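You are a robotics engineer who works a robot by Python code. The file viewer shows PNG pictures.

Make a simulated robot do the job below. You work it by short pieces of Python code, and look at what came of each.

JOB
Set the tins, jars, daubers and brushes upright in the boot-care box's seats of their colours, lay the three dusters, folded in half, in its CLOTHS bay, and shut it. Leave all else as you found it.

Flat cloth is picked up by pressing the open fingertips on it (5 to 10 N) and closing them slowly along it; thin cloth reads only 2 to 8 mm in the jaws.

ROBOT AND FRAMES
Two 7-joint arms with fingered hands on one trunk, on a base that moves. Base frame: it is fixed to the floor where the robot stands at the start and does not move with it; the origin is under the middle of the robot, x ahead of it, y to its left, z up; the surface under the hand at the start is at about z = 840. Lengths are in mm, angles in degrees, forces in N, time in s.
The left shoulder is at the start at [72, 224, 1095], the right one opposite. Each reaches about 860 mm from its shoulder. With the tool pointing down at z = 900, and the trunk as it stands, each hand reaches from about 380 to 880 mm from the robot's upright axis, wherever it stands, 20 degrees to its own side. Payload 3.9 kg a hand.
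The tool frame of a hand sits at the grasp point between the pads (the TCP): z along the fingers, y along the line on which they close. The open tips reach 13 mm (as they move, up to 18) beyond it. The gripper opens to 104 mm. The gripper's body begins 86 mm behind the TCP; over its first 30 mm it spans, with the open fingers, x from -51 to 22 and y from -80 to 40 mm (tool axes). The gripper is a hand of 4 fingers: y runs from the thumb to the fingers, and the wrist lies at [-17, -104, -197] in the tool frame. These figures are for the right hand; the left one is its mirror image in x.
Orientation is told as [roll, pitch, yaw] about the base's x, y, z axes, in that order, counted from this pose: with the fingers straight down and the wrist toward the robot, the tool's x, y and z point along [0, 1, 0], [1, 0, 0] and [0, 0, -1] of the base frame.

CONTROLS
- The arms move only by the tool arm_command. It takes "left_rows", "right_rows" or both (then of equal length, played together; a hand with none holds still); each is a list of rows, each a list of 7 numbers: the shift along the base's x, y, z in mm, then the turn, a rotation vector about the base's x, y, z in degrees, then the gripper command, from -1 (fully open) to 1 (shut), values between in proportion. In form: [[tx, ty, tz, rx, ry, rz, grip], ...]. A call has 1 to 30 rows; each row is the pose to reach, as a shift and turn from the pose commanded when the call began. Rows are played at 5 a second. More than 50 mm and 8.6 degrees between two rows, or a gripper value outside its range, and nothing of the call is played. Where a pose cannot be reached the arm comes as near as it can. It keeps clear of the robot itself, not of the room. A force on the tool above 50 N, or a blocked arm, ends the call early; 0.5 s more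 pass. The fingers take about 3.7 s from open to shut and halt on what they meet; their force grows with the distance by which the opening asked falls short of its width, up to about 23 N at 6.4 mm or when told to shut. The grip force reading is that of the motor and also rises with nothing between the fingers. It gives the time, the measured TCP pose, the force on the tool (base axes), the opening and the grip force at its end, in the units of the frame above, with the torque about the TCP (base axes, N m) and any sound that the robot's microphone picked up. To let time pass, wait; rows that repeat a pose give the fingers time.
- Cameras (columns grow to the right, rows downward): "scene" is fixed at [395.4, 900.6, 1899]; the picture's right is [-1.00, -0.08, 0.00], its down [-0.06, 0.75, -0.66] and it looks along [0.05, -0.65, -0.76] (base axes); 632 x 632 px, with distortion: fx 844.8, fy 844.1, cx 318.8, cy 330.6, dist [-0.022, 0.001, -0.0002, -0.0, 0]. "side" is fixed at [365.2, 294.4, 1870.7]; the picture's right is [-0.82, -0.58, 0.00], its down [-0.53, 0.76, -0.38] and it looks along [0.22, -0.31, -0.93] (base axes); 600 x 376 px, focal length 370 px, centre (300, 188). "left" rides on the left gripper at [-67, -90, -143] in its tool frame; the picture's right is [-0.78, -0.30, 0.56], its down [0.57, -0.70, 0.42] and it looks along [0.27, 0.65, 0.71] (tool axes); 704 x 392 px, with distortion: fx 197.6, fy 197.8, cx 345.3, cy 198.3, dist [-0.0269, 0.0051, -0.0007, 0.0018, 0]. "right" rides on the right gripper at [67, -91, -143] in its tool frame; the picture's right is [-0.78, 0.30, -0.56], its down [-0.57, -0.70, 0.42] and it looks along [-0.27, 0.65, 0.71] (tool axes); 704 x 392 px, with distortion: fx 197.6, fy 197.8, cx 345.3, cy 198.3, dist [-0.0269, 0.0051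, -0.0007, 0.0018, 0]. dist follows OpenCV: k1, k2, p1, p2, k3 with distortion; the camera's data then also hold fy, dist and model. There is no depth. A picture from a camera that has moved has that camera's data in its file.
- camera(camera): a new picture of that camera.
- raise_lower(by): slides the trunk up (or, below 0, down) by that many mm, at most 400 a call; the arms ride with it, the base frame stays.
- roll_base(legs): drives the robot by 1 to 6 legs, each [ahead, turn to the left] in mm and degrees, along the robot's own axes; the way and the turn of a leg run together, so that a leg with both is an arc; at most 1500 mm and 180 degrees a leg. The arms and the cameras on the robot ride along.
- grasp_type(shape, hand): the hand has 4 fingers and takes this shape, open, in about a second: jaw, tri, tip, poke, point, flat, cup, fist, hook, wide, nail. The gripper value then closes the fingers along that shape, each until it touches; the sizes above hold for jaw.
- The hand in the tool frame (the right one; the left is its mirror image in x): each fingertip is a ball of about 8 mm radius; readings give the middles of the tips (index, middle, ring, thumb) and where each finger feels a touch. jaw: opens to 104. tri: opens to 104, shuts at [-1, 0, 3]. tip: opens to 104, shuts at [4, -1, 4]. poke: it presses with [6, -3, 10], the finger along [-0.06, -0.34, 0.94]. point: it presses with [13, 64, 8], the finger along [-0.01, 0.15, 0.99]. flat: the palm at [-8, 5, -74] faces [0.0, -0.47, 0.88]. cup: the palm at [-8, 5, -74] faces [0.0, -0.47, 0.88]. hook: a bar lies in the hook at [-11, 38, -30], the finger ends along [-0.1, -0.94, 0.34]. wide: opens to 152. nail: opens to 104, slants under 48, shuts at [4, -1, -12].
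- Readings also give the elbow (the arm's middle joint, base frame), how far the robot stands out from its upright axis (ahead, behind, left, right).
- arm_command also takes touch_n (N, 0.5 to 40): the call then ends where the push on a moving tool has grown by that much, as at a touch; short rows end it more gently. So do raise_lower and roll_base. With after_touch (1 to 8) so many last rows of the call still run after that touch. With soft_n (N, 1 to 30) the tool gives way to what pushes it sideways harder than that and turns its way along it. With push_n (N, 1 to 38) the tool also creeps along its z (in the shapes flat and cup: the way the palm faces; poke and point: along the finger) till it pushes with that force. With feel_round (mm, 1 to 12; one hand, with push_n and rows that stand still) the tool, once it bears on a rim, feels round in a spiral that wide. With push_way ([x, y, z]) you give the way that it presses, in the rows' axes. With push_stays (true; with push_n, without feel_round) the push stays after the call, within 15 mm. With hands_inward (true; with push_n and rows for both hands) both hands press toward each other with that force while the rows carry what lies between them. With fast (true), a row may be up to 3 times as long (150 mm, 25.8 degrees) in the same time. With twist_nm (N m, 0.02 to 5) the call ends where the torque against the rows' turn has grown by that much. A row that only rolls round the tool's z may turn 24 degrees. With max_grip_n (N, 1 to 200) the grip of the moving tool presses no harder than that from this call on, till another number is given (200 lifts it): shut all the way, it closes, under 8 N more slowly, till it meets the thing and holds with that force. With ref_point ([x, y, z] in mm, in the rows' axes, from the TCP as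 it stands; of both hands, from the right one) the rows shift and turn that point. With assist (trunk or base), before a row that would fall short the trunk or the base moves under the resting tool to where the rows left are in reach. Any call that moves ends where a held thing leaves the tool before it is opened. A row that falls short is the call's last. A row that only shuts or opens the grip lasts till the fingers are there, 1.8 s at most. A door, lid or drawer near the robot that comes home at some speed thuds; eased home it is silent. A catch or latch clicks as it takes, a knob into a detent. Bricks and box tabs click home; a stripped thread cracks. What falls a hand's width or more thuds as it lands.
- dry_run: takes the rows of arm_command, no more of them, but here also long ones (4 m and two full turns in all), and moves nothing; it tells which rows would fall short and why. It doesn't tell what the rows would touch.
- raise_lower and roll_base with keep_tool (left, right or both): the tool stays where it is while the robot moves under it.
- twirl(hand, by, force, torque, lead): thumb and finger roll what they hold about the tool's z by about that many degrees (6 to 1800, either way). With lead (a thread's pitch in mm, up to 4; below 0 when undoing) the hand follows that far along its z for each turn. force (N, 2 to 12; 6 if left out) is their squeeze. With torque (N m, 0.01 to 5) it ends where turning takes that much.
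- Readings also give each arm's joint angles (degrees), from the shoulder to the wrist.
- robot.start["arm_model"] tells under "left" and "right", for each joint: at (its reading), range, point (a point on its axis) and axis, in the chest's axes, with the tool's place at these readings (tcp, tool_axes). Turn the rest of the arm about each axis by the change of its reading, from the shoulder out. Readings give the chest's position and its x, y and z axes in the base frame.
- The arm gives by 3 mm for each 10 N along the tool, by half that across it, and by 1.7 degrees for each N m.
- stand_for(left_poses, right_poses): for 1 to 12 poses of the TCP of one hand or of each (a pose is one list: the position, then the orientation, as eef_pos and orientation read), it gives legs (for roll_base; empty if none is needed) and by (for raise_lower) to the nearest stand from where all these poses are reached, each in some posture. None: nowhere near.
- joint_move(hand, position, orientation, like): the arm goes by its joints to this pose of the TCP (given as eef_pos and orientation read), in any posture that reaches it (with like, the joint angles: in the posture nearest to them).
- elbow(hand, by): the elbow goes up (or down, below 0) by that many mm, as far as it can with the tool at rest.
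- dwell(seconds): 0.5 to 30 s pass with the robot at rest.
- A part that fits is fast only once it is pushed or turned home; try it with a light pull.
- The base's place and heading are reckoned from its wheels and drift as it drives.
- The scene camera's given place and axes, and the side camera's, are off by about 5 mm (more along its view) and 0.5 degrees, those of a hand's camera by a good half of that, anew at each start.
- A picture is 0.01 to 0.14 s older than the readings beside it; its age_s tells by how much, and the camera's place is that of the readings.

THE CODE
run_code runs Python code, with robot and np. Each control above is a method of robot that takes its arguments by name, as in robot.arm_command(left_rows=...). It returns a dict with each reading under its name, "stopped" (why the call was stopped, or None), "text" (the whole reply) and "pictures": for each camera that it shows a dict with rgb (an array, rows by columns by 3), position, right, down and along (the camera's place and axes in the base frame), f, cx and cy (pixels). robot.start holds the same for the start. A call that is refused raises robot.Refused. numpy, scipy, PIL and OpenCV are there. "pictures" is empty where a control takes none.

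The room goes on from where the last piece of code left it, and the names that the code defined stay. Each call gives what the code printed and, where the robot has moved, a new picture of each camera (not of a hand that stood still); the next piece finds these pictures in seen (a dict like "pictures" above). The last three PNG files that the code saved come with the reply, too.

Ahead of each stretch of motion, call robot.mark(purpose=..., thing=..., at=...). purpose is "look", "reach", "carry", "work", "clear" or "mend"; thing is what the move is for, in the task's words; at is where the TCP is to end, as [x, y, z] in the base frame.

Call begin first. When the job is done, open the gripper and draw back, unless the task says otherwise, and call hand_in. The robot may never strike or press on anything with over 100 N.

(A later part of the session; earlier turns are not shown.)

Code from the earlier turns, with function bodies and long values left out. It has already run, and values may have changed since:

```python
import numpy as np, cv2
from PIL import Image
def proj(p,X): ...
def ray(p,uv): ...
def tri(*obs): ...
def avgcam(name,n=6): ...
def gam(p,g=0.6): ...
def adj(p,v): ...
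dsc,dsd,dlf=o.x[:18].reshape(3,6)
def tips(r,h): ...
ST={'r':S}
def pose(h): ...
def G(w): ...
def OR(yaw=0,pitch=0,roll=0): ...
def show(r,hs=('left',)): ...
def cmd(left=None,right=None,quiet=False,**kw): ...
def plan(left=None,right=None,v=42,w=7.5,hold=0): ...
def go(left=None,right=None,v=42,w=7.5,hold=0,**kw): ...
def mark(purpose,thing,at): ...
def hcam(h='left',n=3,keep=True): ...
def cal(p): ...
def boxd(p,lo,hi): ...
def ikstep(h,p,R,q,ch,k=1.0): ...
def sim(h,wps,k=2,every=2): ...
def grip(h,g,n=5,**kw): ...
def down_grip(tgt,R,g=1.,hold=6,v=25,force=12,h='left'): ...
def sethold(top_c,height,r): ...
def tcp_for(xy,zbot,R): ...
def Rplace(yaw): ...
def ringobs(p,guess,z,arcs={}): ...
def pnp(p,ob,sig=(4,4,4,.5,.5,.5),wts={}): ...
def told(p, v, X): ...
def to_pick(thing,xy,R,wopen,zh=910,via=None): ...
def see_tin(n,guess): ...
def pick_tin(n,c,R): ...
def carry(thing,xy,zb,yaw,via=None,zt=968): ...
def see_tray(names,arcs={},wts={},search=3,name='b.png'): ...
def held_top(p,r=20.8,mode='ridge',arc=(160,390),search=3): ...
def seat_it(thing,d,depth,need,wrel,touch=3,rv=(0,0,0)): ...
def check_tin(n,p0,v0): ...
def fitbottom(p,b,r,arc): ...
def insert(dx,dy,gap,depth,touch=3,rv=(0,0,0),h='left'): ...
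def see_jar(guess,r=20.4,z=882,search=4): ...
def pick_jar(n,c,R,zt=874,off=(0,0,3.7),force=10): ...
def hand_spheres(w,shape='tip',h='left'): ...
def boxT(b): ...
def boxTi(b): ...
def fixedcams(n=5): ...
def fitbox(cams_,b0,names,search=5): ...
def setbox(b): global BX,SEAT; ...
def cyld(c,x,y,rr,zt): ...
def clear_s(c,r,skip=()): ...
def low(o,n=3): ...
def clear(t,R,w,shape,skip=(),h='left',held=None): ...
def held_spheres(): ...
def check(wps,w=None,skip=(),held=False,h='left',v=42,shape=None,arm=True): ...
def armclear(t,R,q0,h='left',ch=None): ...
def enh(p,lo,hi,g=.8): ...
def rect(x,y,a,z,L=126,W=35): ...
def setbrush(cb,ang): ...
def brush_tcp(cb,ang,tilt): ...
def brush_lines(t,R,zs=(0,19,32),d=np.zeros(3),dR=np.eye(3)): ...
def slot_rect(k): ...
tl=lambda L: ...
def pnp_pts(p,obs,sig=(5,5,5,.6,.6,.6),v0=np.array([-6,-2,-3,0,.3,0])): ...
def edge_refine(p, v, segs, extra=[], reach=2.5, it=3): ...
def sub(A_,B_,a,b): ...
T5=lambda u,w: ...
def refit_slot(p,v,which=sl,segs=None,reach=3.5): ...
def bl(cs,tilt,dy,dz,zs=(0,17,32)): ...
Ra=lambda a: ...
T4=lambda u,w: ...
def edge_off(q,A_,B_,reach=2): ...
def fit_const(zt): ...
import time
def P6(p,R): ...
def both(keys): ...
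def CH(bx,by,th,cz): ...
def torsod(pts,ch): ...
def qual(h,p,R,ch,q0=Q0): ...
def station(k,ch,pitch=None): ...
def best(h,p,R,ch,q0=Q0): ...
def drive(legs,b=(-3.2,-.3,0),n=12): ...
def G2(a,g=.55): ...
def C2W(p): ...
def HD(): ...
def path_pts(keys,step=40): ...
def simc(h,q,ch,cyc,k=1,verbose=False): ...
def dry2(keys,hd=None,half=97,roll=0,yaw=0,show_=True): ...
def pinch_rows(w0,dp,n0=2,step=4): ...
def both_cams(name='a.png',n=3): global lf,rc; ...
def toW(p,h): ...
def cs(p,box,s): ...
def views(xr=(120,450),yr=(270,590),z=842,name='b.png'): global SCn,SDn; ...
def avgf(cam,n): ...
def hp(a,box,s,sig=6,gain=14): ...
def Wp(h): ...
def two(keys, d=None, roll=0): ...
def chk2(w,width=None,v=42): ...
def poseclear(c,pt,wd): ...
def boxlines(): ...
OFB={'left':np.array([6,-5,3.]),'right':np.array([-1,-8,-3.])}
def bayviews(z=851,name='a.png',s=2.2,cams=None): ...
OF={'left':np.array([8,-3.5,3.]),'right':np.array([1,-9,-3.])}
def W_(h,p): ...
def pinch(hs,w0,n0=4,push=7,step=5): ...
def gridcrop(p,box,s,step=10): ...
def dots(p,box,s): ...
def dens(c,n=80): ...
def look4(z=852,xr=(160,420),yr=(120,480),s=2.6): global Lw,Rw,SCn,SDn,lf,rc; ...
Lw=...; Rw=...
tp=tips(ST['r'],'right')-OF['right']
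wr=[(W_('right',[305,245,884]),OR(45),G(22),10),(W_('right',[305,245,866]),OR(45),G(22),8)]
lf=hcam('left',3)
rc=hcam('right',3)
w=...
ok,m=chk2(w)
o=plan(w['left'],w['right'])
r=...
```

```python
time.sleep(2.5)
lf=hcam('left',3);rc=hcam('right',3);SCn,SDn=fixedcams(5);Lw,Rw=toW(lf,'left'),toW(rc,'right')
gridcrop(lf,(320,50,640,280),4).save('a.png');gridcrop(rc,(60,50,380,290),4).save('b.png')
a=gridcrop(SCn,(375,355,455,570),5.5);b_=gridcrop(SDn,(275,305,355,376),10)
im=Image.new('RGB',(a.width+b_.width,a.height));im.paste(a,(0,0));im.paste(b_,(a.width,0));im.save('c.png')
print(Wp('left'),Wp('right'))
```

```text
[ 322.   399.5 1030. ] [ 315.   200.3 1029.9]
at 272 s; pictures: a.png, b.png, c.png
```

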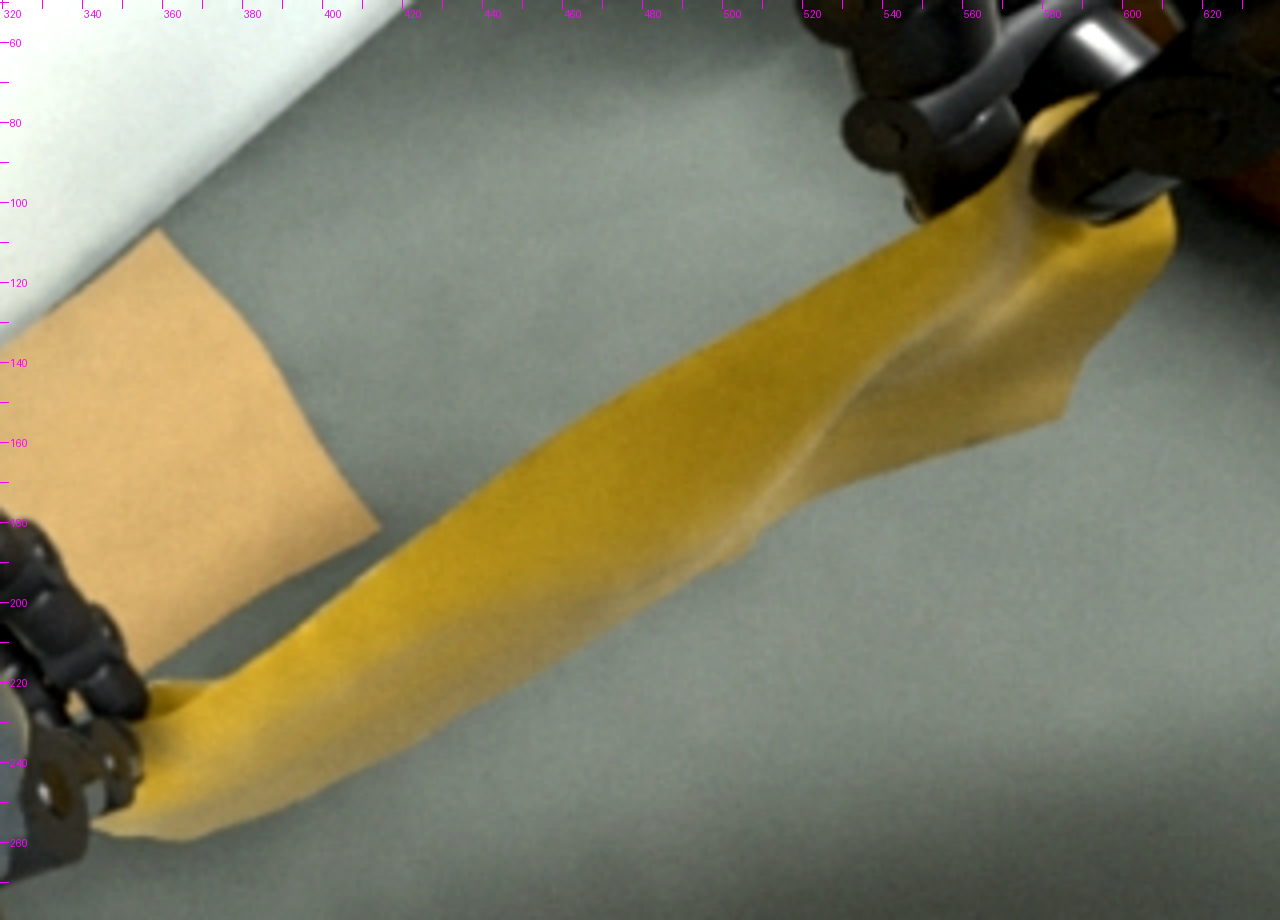

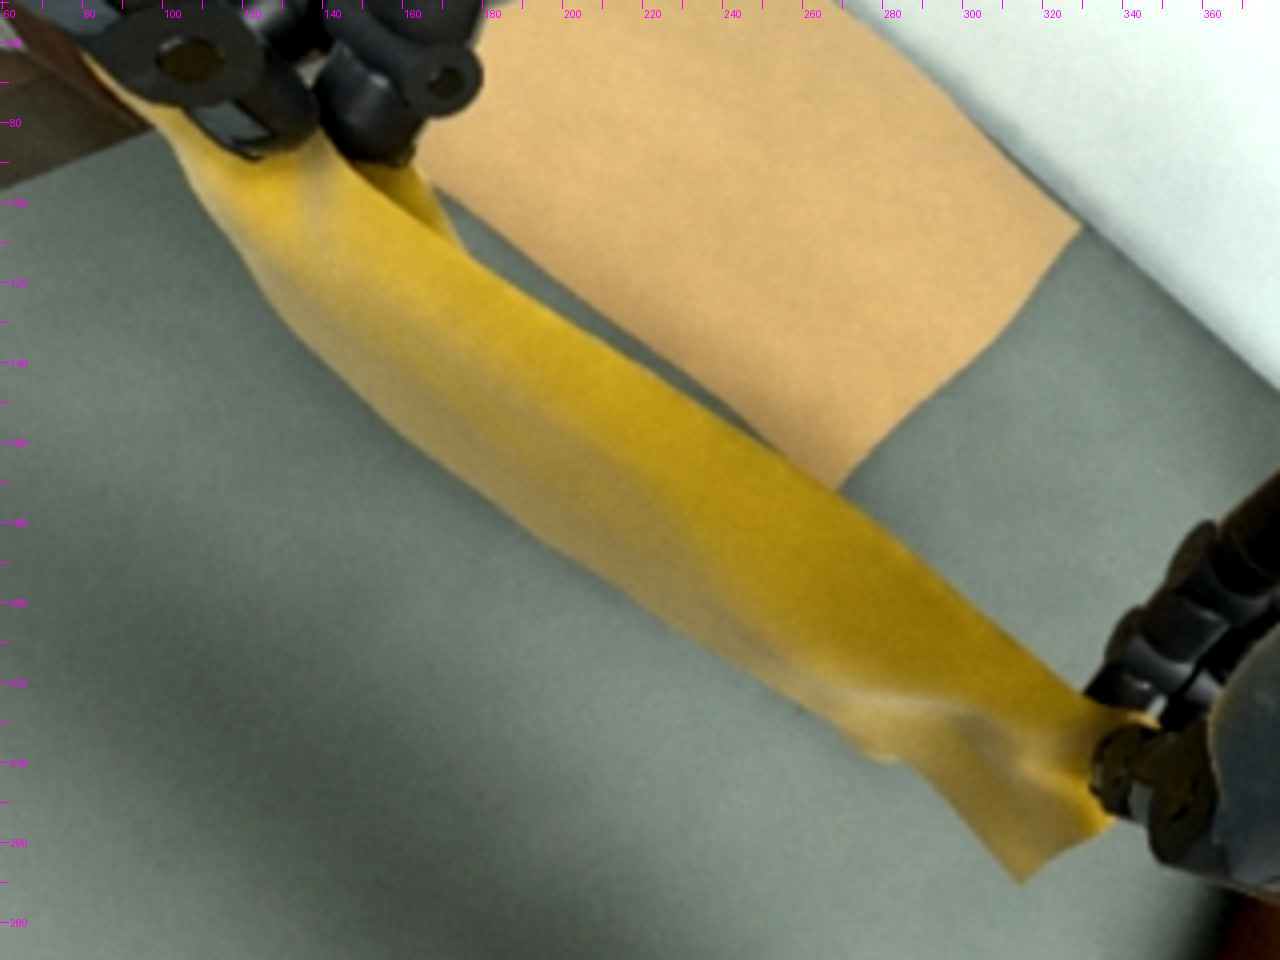

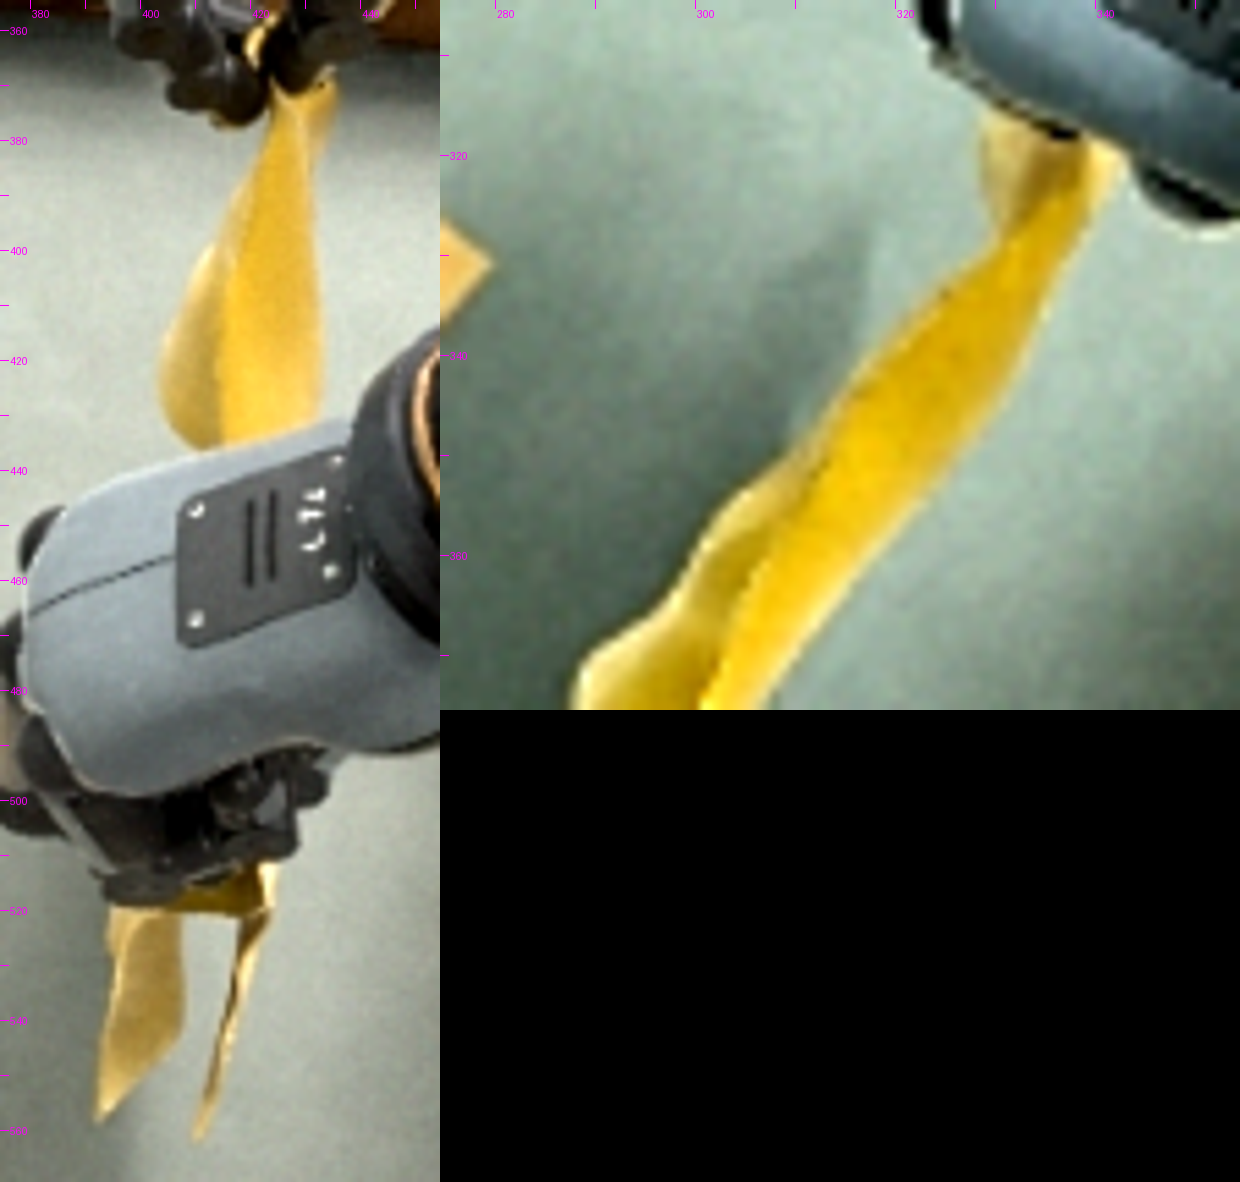

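```python
print('FR',tri((Lw,(584.5,153.5)),(Rw,(314.5,270))))
print('bump',tri((Lw,(505,188)),(Rw,(280,239))))
print('FL',tri((SCn,(410,561.5)),(Rw,(131,131))),tri((SCn,(410,561.5)),(Lw,(366,259))))
print('shoulder R',tri((Lw,(613,108)),(Rw,(337,256)),(SCn,(435,374))))
for nm,p,uv in(('BLc',SCn,(392,558.5)),('bulge',SCn,(403.5,426))):
    c,v=ray(p,uv);print(nm,[ (c+v*(z-c[2])/v[2]).round().tolist() for z in(880,900,920,940,960)])
c,v=ray(SDn,(328.5,318));print([ (c+v*(z-c[2])/v[2]).round().tolist() for z in(880,900,920,940,960)])
c,v=ray(SDn,(288,372));print([ (c+v*(z-c[2])/v[2]).round().tolist() for z in(880,900,920,940,960)])
```

```text
FR (array([295.4, 182.3, 943. ]), [0.0, 0.0])
bump (array([317.1, 232.6, 892.3]), [0.8, 0.8])
FL (array([323.2, 431.1, 930. ]), [0.5, 0.5]) (array([323.2, 428.3, 924.7]), [0.0, 0.0])
shoulder R (array([ 301.1,  193.9, 1010.1]), [2.4, 3.5, 4.7])
BLc [[343.0, 404.0, 880.0], [344.0, 414.0, 900.0], [345.0, 424.0, 920.0], [346.0, 434.0, 940.0], [347.0, 443.0, 960.0]]
bulge [[332.0, 196.0, 880.0], [333.0, 210.0, 900.0], [335.0, 224.0, 920.0], [336.0, 238.0, 940.0], [337.0, 252.0, 960.0]]
[[332.0, 214.0, 880.0], [333.0, 215.0, 900.0], [333.0, 217.0, 920.0], [334.0, 219.0, 940.0], [335.0, 220.0, 960.0]]
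[[344.0, 373.0, 880.0], [344.0, 371.0, 900.0], [345.0, 370.0, 920.0], [345.0, 368.0, 940.0], [346.0, 367.0, 960.0]]
at 272 s; pictures: none, as the robot has not moved
```

```python
w=two([([335,235,1058],10,1.,16,[7,211,0])])
ok,m=chk2(w)
if ok:
    mark('carry','yellow duster',w['left'][-1][0])
    r=go(**w,hold=2);time.sleep(1.5)
def hang():
    global lf,rc,SCn,SDn,Lw,Rw
    lf=hcam('left',3);rc=hcam('right',3);SCn,SDn=fixedcams(5);Lw,Rw=toW(lf,'left'),toW(rc,'right')
    gridcrop(lf,(320,50,660,280),3.8).save('a.png');gridcrop(rc,(40,40,380,290),3.8).save('b.png')
    c=(Wp('left')+Wp('right'))/2-[0,0,50];u,v=proj(SCn,c).astype(int);u2,v2=proj(SDn,c).astype(int)
    a=gridcrop(SCn,(u-45,v-110,u+45,v+120),5);b_=gridcrop(SDn,(u2-60,v2-55,u2+60,min(376,v2+60)),10)
    im=Image.new('RGB',(a.width+b_.width,max(a.height,b_.height)));im.paste(a,(0,0));im.paste(b_,(a.width,0));im.save('c.png')
    print(Wp('left'),Wp('right'))
hang()
```

```text
7 rows {'left': {'table': (176.9, 0), 'wall': (301.9, 6), 'lid': (313.2, 6), 'leftw': (314.8, 6)}, 'right': {'lid': (140.9, 6), 'leftw': (145.3, 5), 'table': (176.9, 0), 'tray': (183.9, 5)}} every row is in reach
left t 273.9 pos [346.1, 336.1, 1060.9] ori [0.0, 10.0, -0.2] F [-0.3, -3.0, 0.0] T [-0.02, -0.02, -0.01] w 6.6 gf 19.8 elb [107.0, 634.8, 1398.1]
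right t 273.9 pos [333.1, 121.0, 1055.1] ori [-0.1, 10.0, 0.1] F [-0.3, 2.8, 0.2] T [0.04, -0.04, 0.01] w 3.4 gf 20.1 elb [87.8, -114.0, 1056.9]
    left_mean force: [-0.15, -2.96, 0.16]
    right_mean force: [-0.24, 2.73, 0.34]
[ 338.1  339.6 1057.9] [ 332.1  130.  1058.1]
at 274 s; pictures: scene, right, left, side, a.png, b.png, c.png
```

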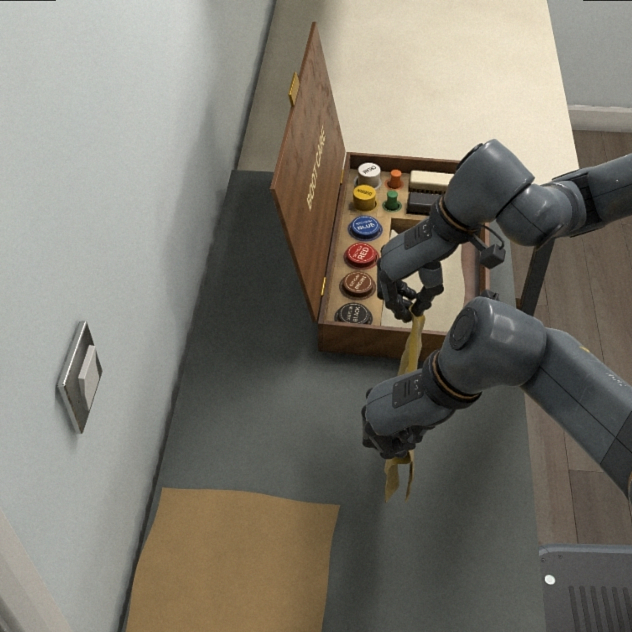

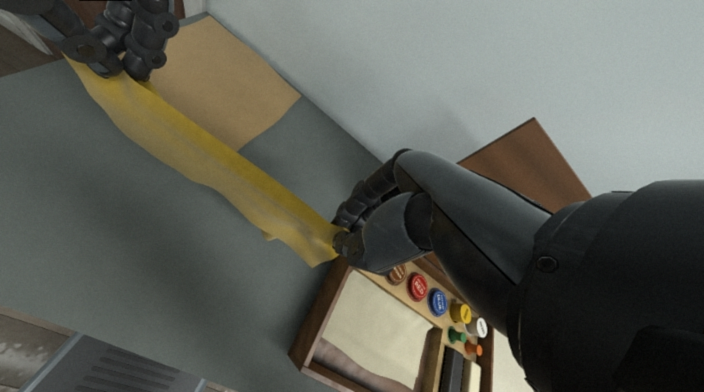

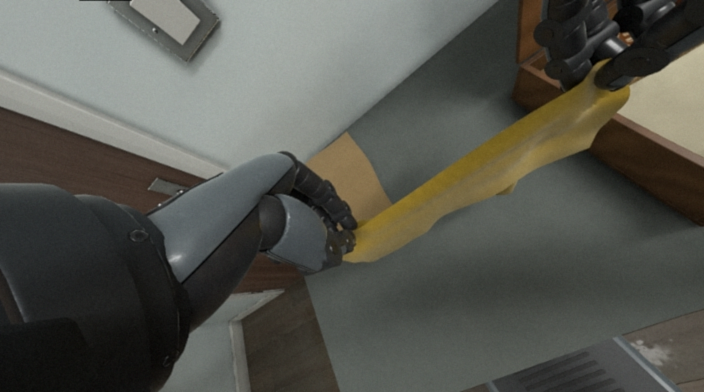

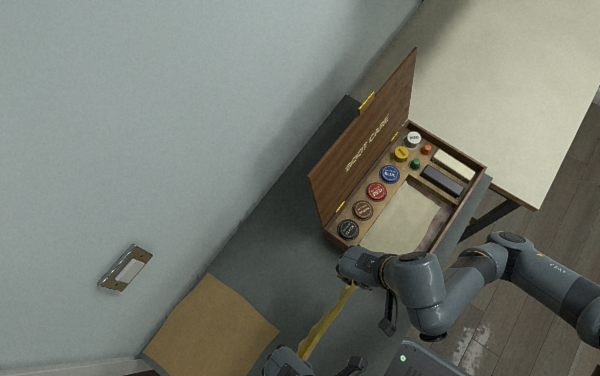

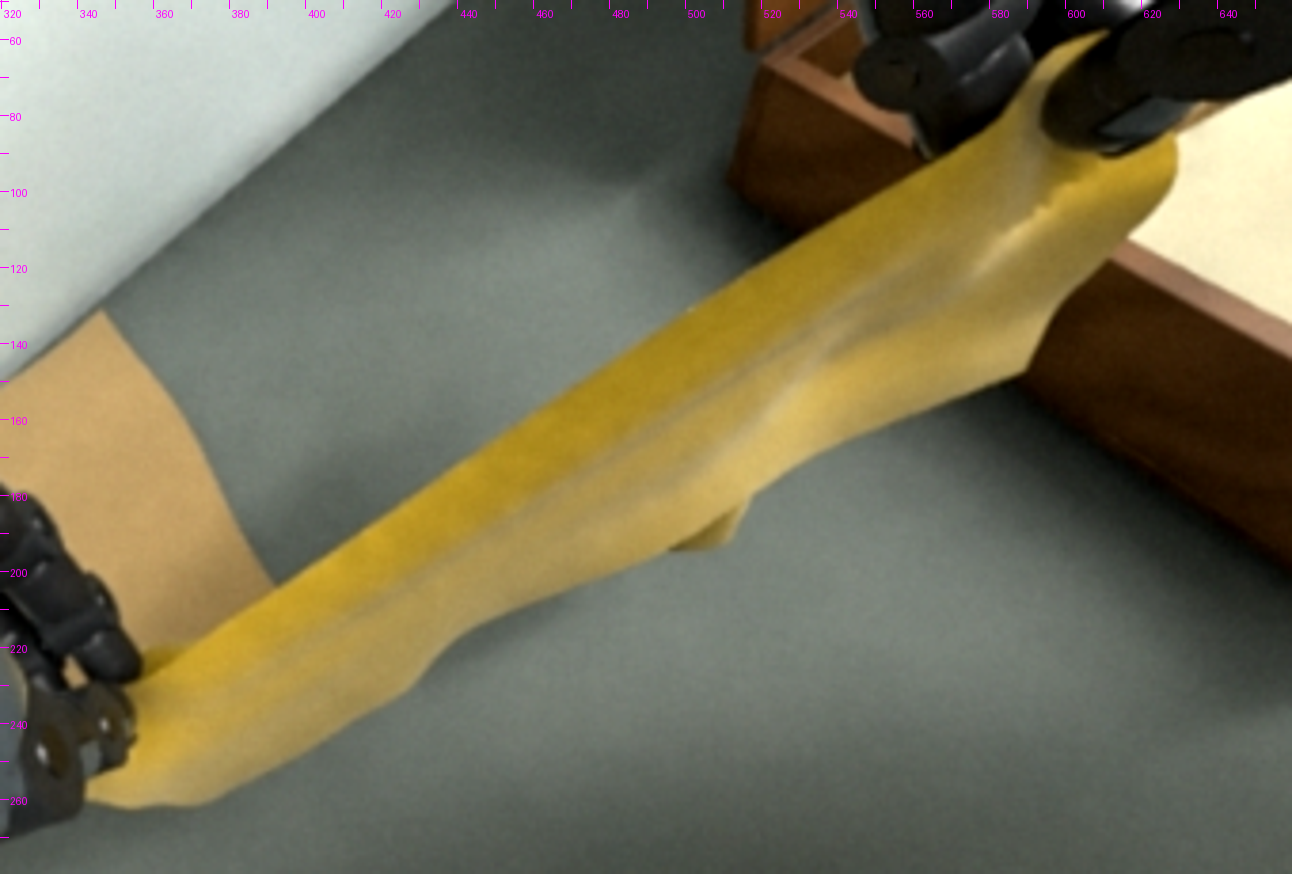

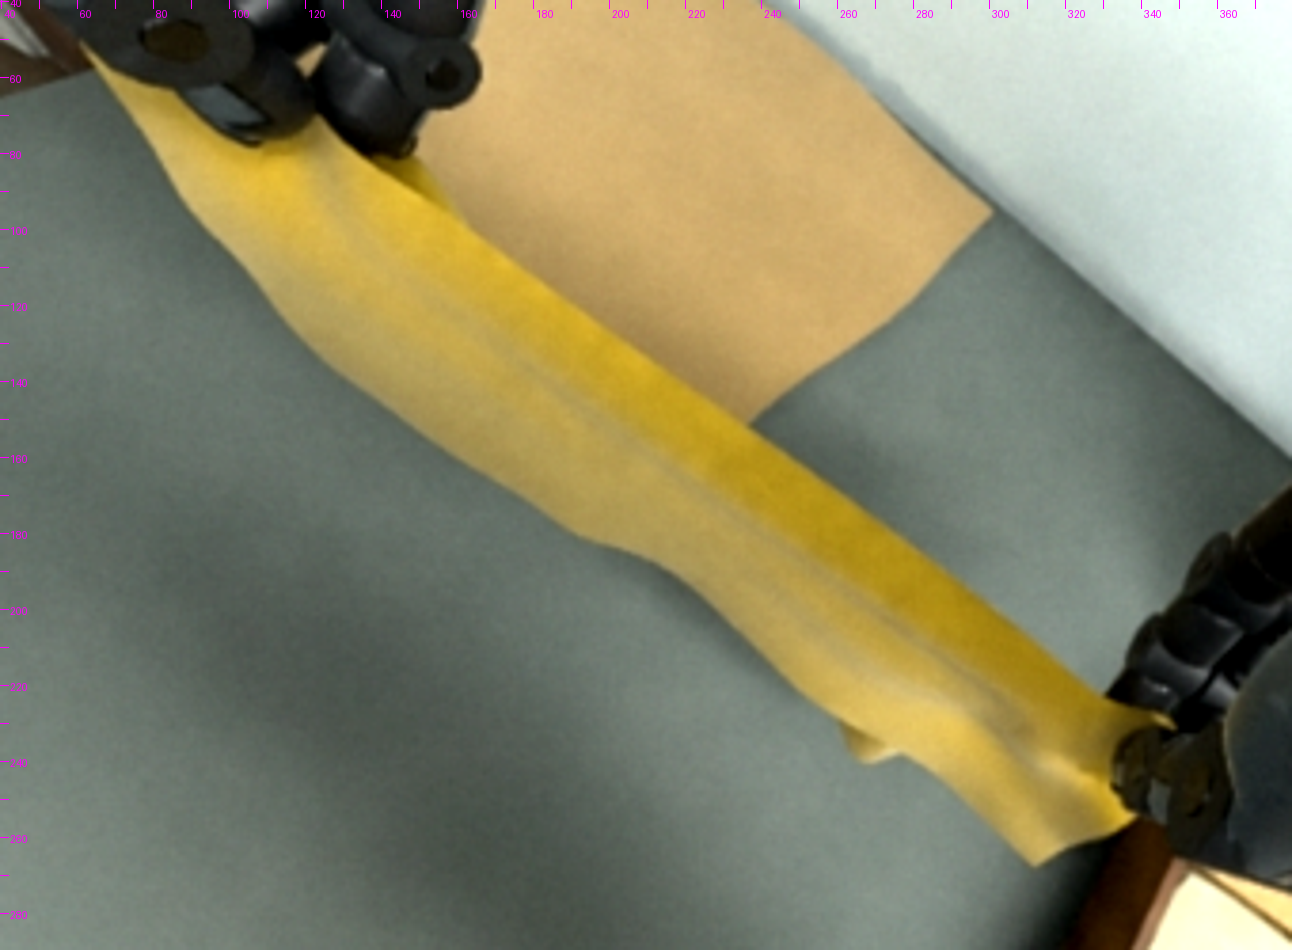

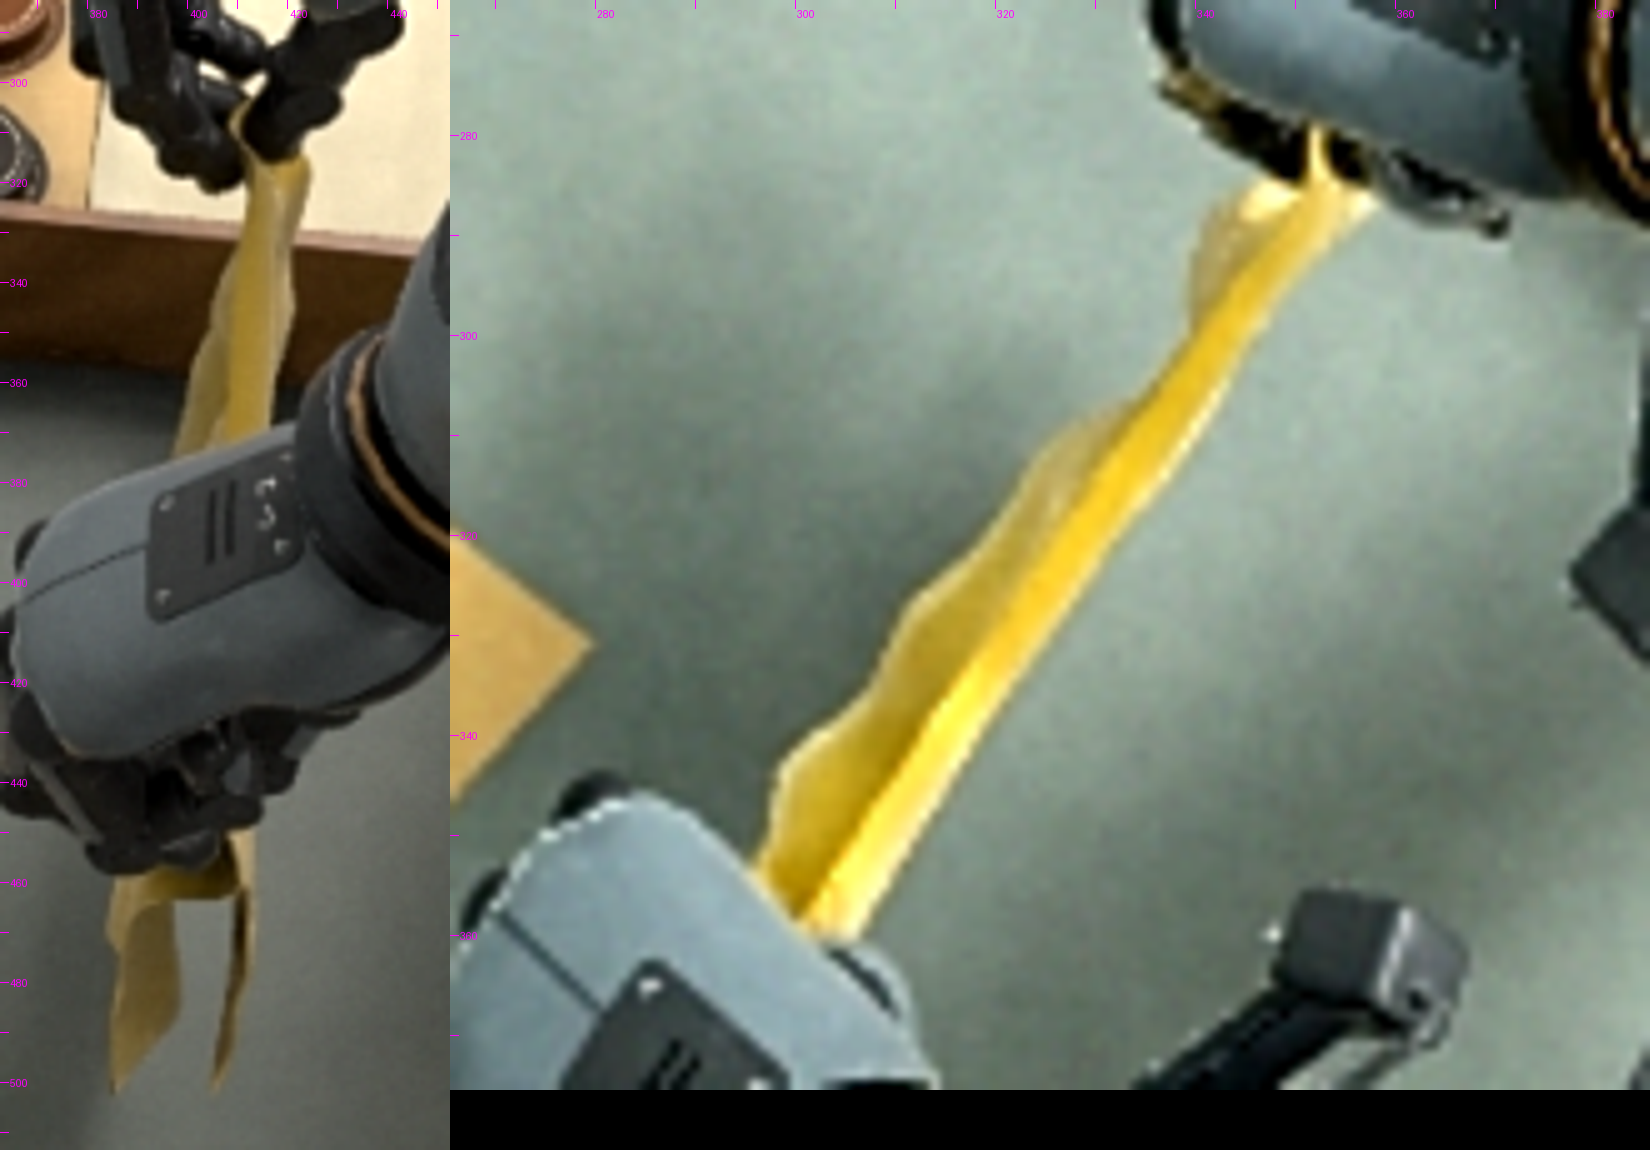

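```python
OF=dict(OFB);DH=np.array([7,203.,0])
print(Wp('left')-Wp('right'))
w=two([([338,130,1078],10),([335,-10,1080],11),([290,-112,1078],13),([234,-125,1068],14,None,25)])
ok,m=chk2(w,v=34)
if ok and m>25:
    mark('carry','yellow duster',w['left'][-1][0])
    r=go(**w,v=34,hold=1);time.sleep(2)
    hang()
```

```text
[  6.  212.1  -0.2]
16 rows {'left': {'lid': (136.5, 8), 'front': (147.3, 15), 'leftw': (151.6, 15), 't4': (193.8, 10)}, 'right': {'lid': (126.9, 7), 'leftw': (142.7, 1), 'front': (147.4, 15), 'lb': (177.8, 15)}} every row is in reach
left t 278.1 pos [244.5, -27.8, 1071.3] ori [0.3, 13.8, 0.4] F [0.2, -0.2, -0.5] T [-0.01, 0.0, -0.01] w 6.6 gf 20.5 elb [171.0, 328.0, 1380.9]
right t 278.1 pos [229.9, -234.8, 1064.6] ori [0.1, 14.1, -0.4] F [-0.3, -0.4, 0.6] T [0.08, 0.0, 0.02] w 3.4 gf 20.6 elb [-129.1, -236.1, 1106.0]
[ 238.5  -22.8 1068.3] [ 230.9 -226.8 1067.6]
at 280 s; pictures: scene, right, left, side, a.png, b.png, c.png
```

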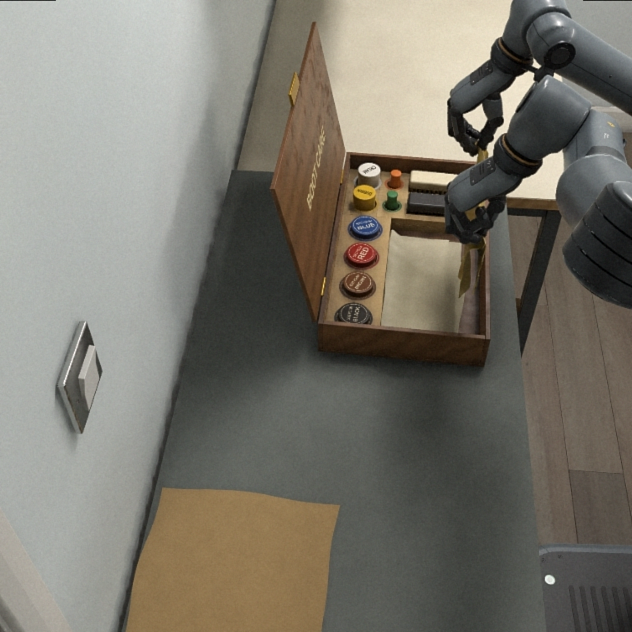

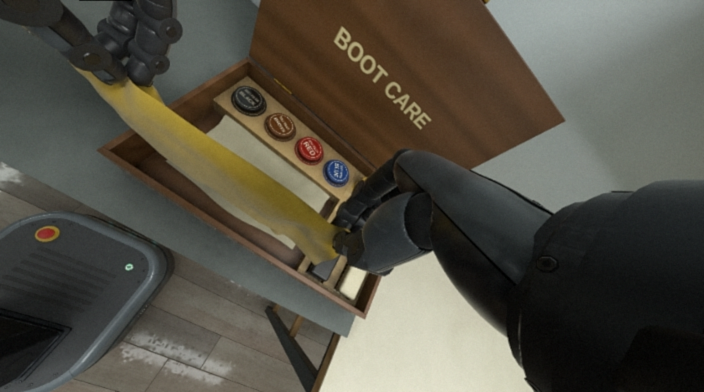

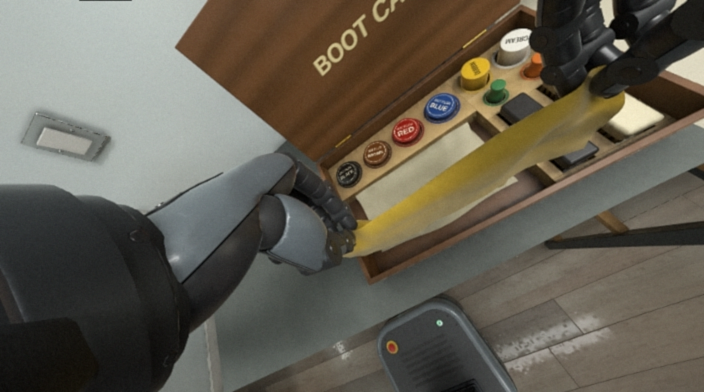

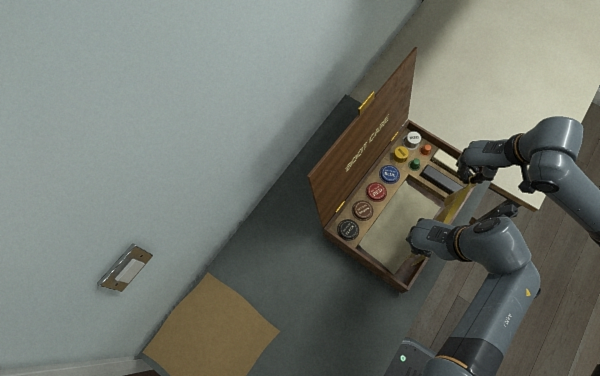

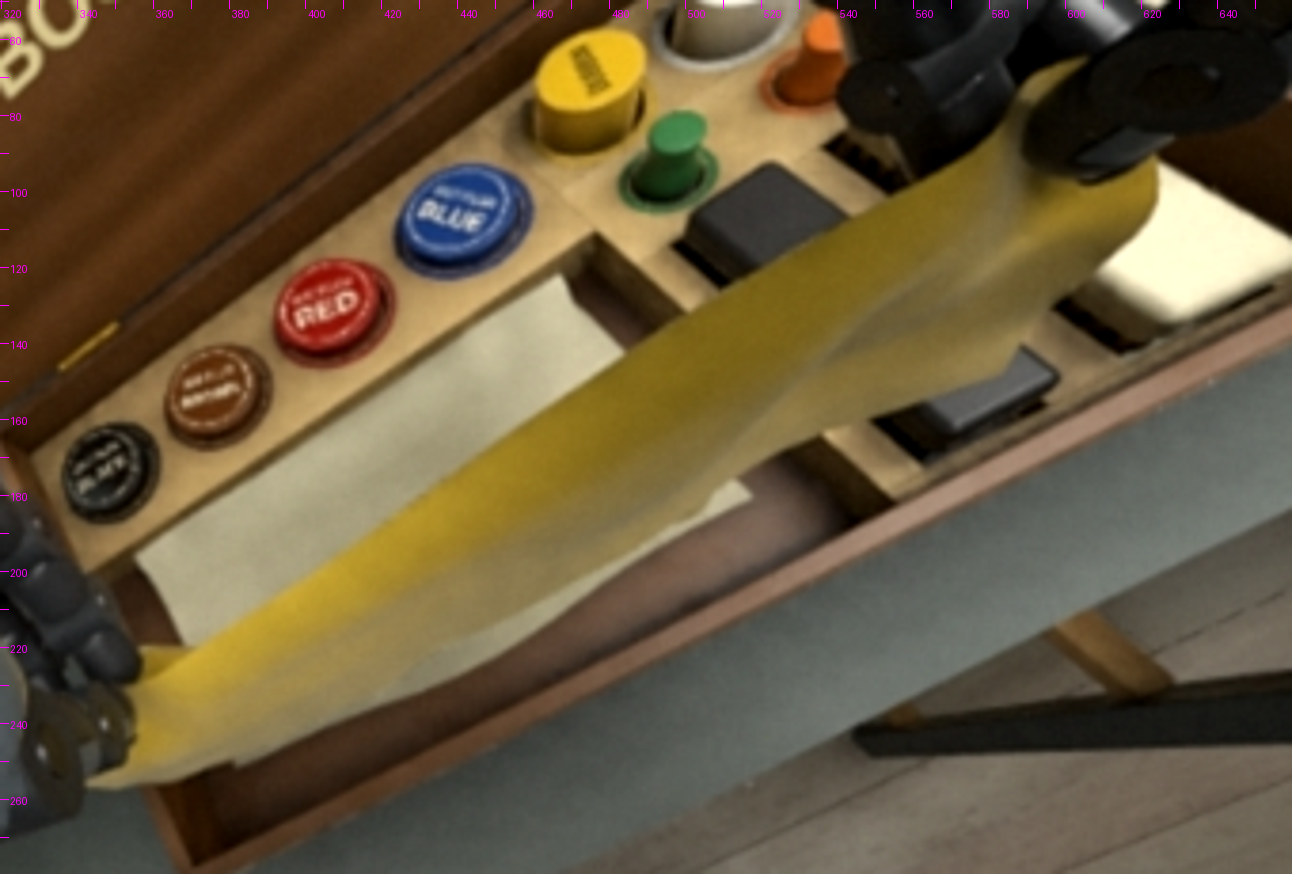

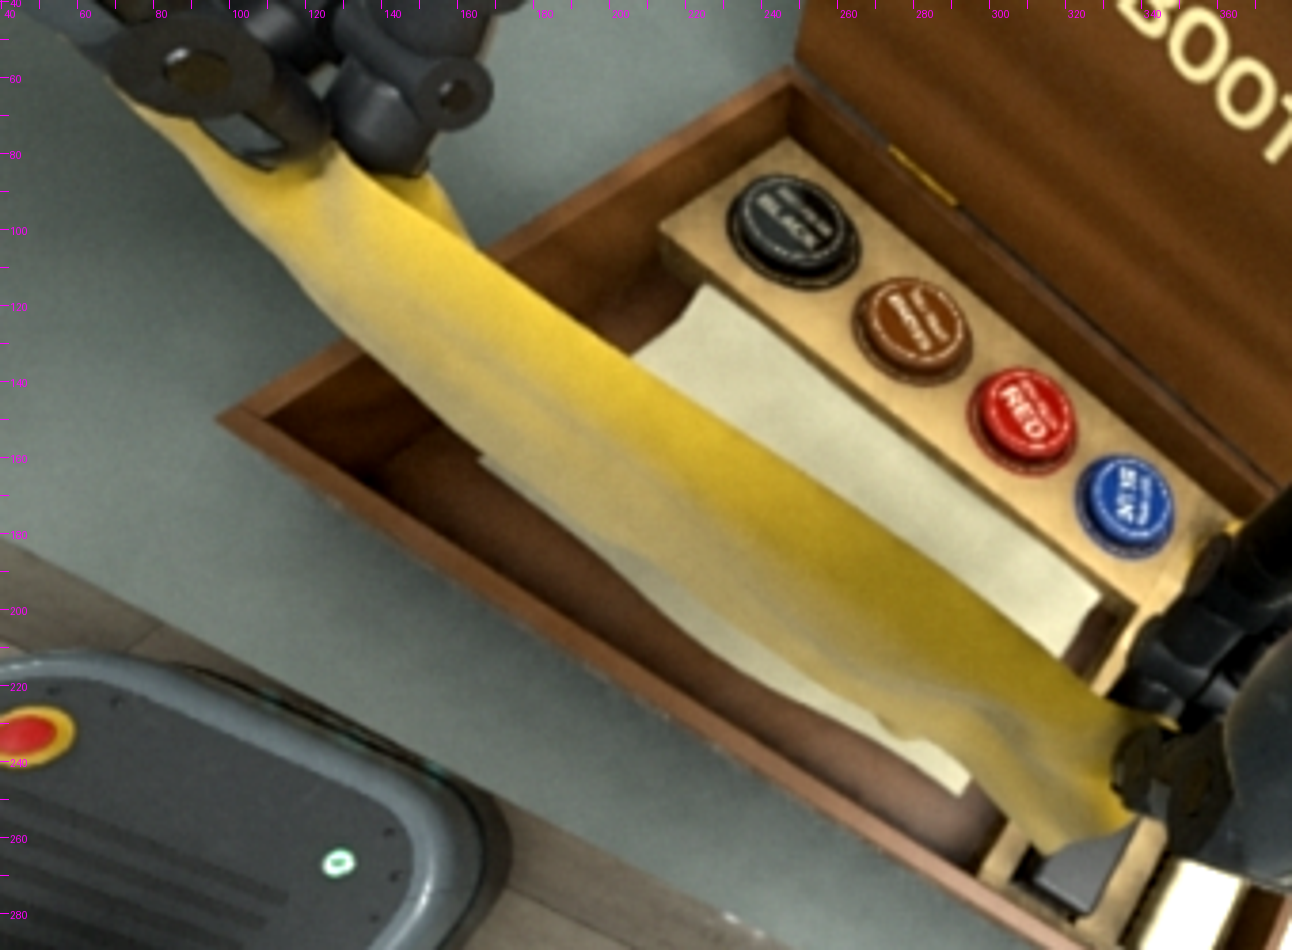

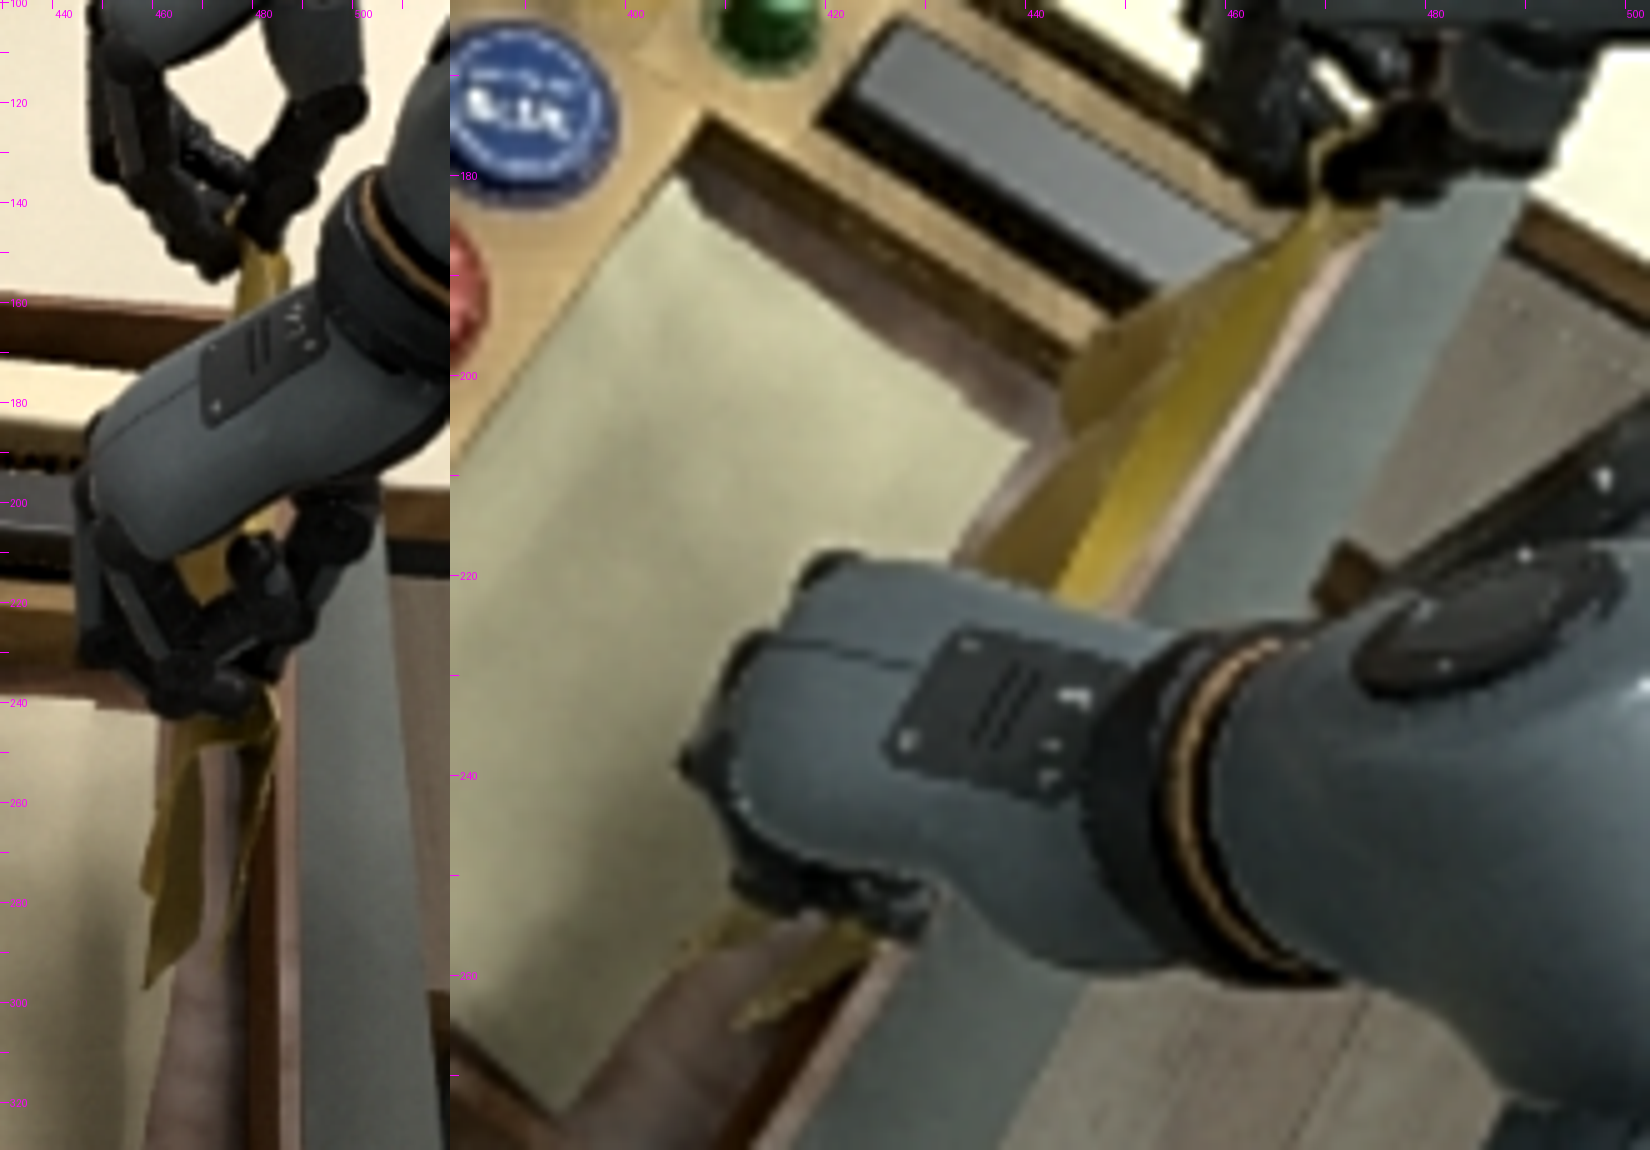

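```python
print('BL',tri((SCn,(458.5,297.5)),(SDn,(405.5,277.5))),'FL',tri((SCn,(473,293)),(SDn,(410.5,285))))
print('FR',tri((Lw,(584,147)),(Rw,(314,265))),'bump',tri((Lw,(502,184)),(Rw,(277,234))))
for uv in((443.5,202),(444.5,206),(446,196),(433,220)):
    c,v=ray(SDn,uv);print(uv,[ (c+v*(z-c[2])/v[2]).round().tolist() for z in(920,935,950,980,1010)])
SD2=adj(avgcam('side',16),dsd)
im=gridcrop(SD2,(425,170,485,230),18);im.save('a.png')
# rectify the side view onto the plane of the back layer
def plane(p,x0,yr,zr,s=4):
    ys=np.arange(yr[0],yr[1],1/s);zs=np.arange(zr[1],zr[0],-1/s);Z,Y=np.meshgrid(zs,ys,indexing='ij')
    X=x0+(Y+125)*7/203;uv=proj(p,np.stack([X,Y,Z],-1)).astype(np.float32)
    return Image.fromarray(cv2.remap(p['rgb'],uv[...,0],uv[...,1],cv2.INTER_CUBIC))
plane(gam(SD2,.7),240,(-280,40),(880,1090)).save('b.png')
```

```text
BL (array([ 251.6,   46.4, 1000.5]), [12.4, 12.4]) FL (array([ 236.6,   62.2, 1027.9]), [10.7, 10.7])
FR (array([ 208. , -238.7,  989.8]), [1.4, 1.4]) bump (array([ 224.6, -186. ,  940.1]), [1.5, 1.5])
(443.5, 202) [[242.0, -217.0, 920.0], [244.0, -209.0, 935.0], [246.0, -200.0, 950.0], [250.0, -184.0, 980.0], [253.0, -168.0, 1010.0]]
(444.5, 206) [[234.0, -208.0, 920.0], [236.0, -200.0, 935.0], [238.0, -192.0, 950.0], [242.0, -176.0, 980.0], [247.0, -160.0, 1010.0]]
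(446, 196) [[244.0, -236.0, 920.0], [246.0, -228.0, 935.0], [248.0, -220.0, 950.0], [252.0, -203.0, 980.0], [256.0, -186.0, 1010.0]]
(433, 220) [[241.0, -154.0, 920.0], [243.0, -147.0, 935.0], [245.0, -140.0, 950.0], [249.0, -126.0, 980.0], [253.0, -111.0, 1010.0]]
at 280 s; pictures: a.png, b.png
```

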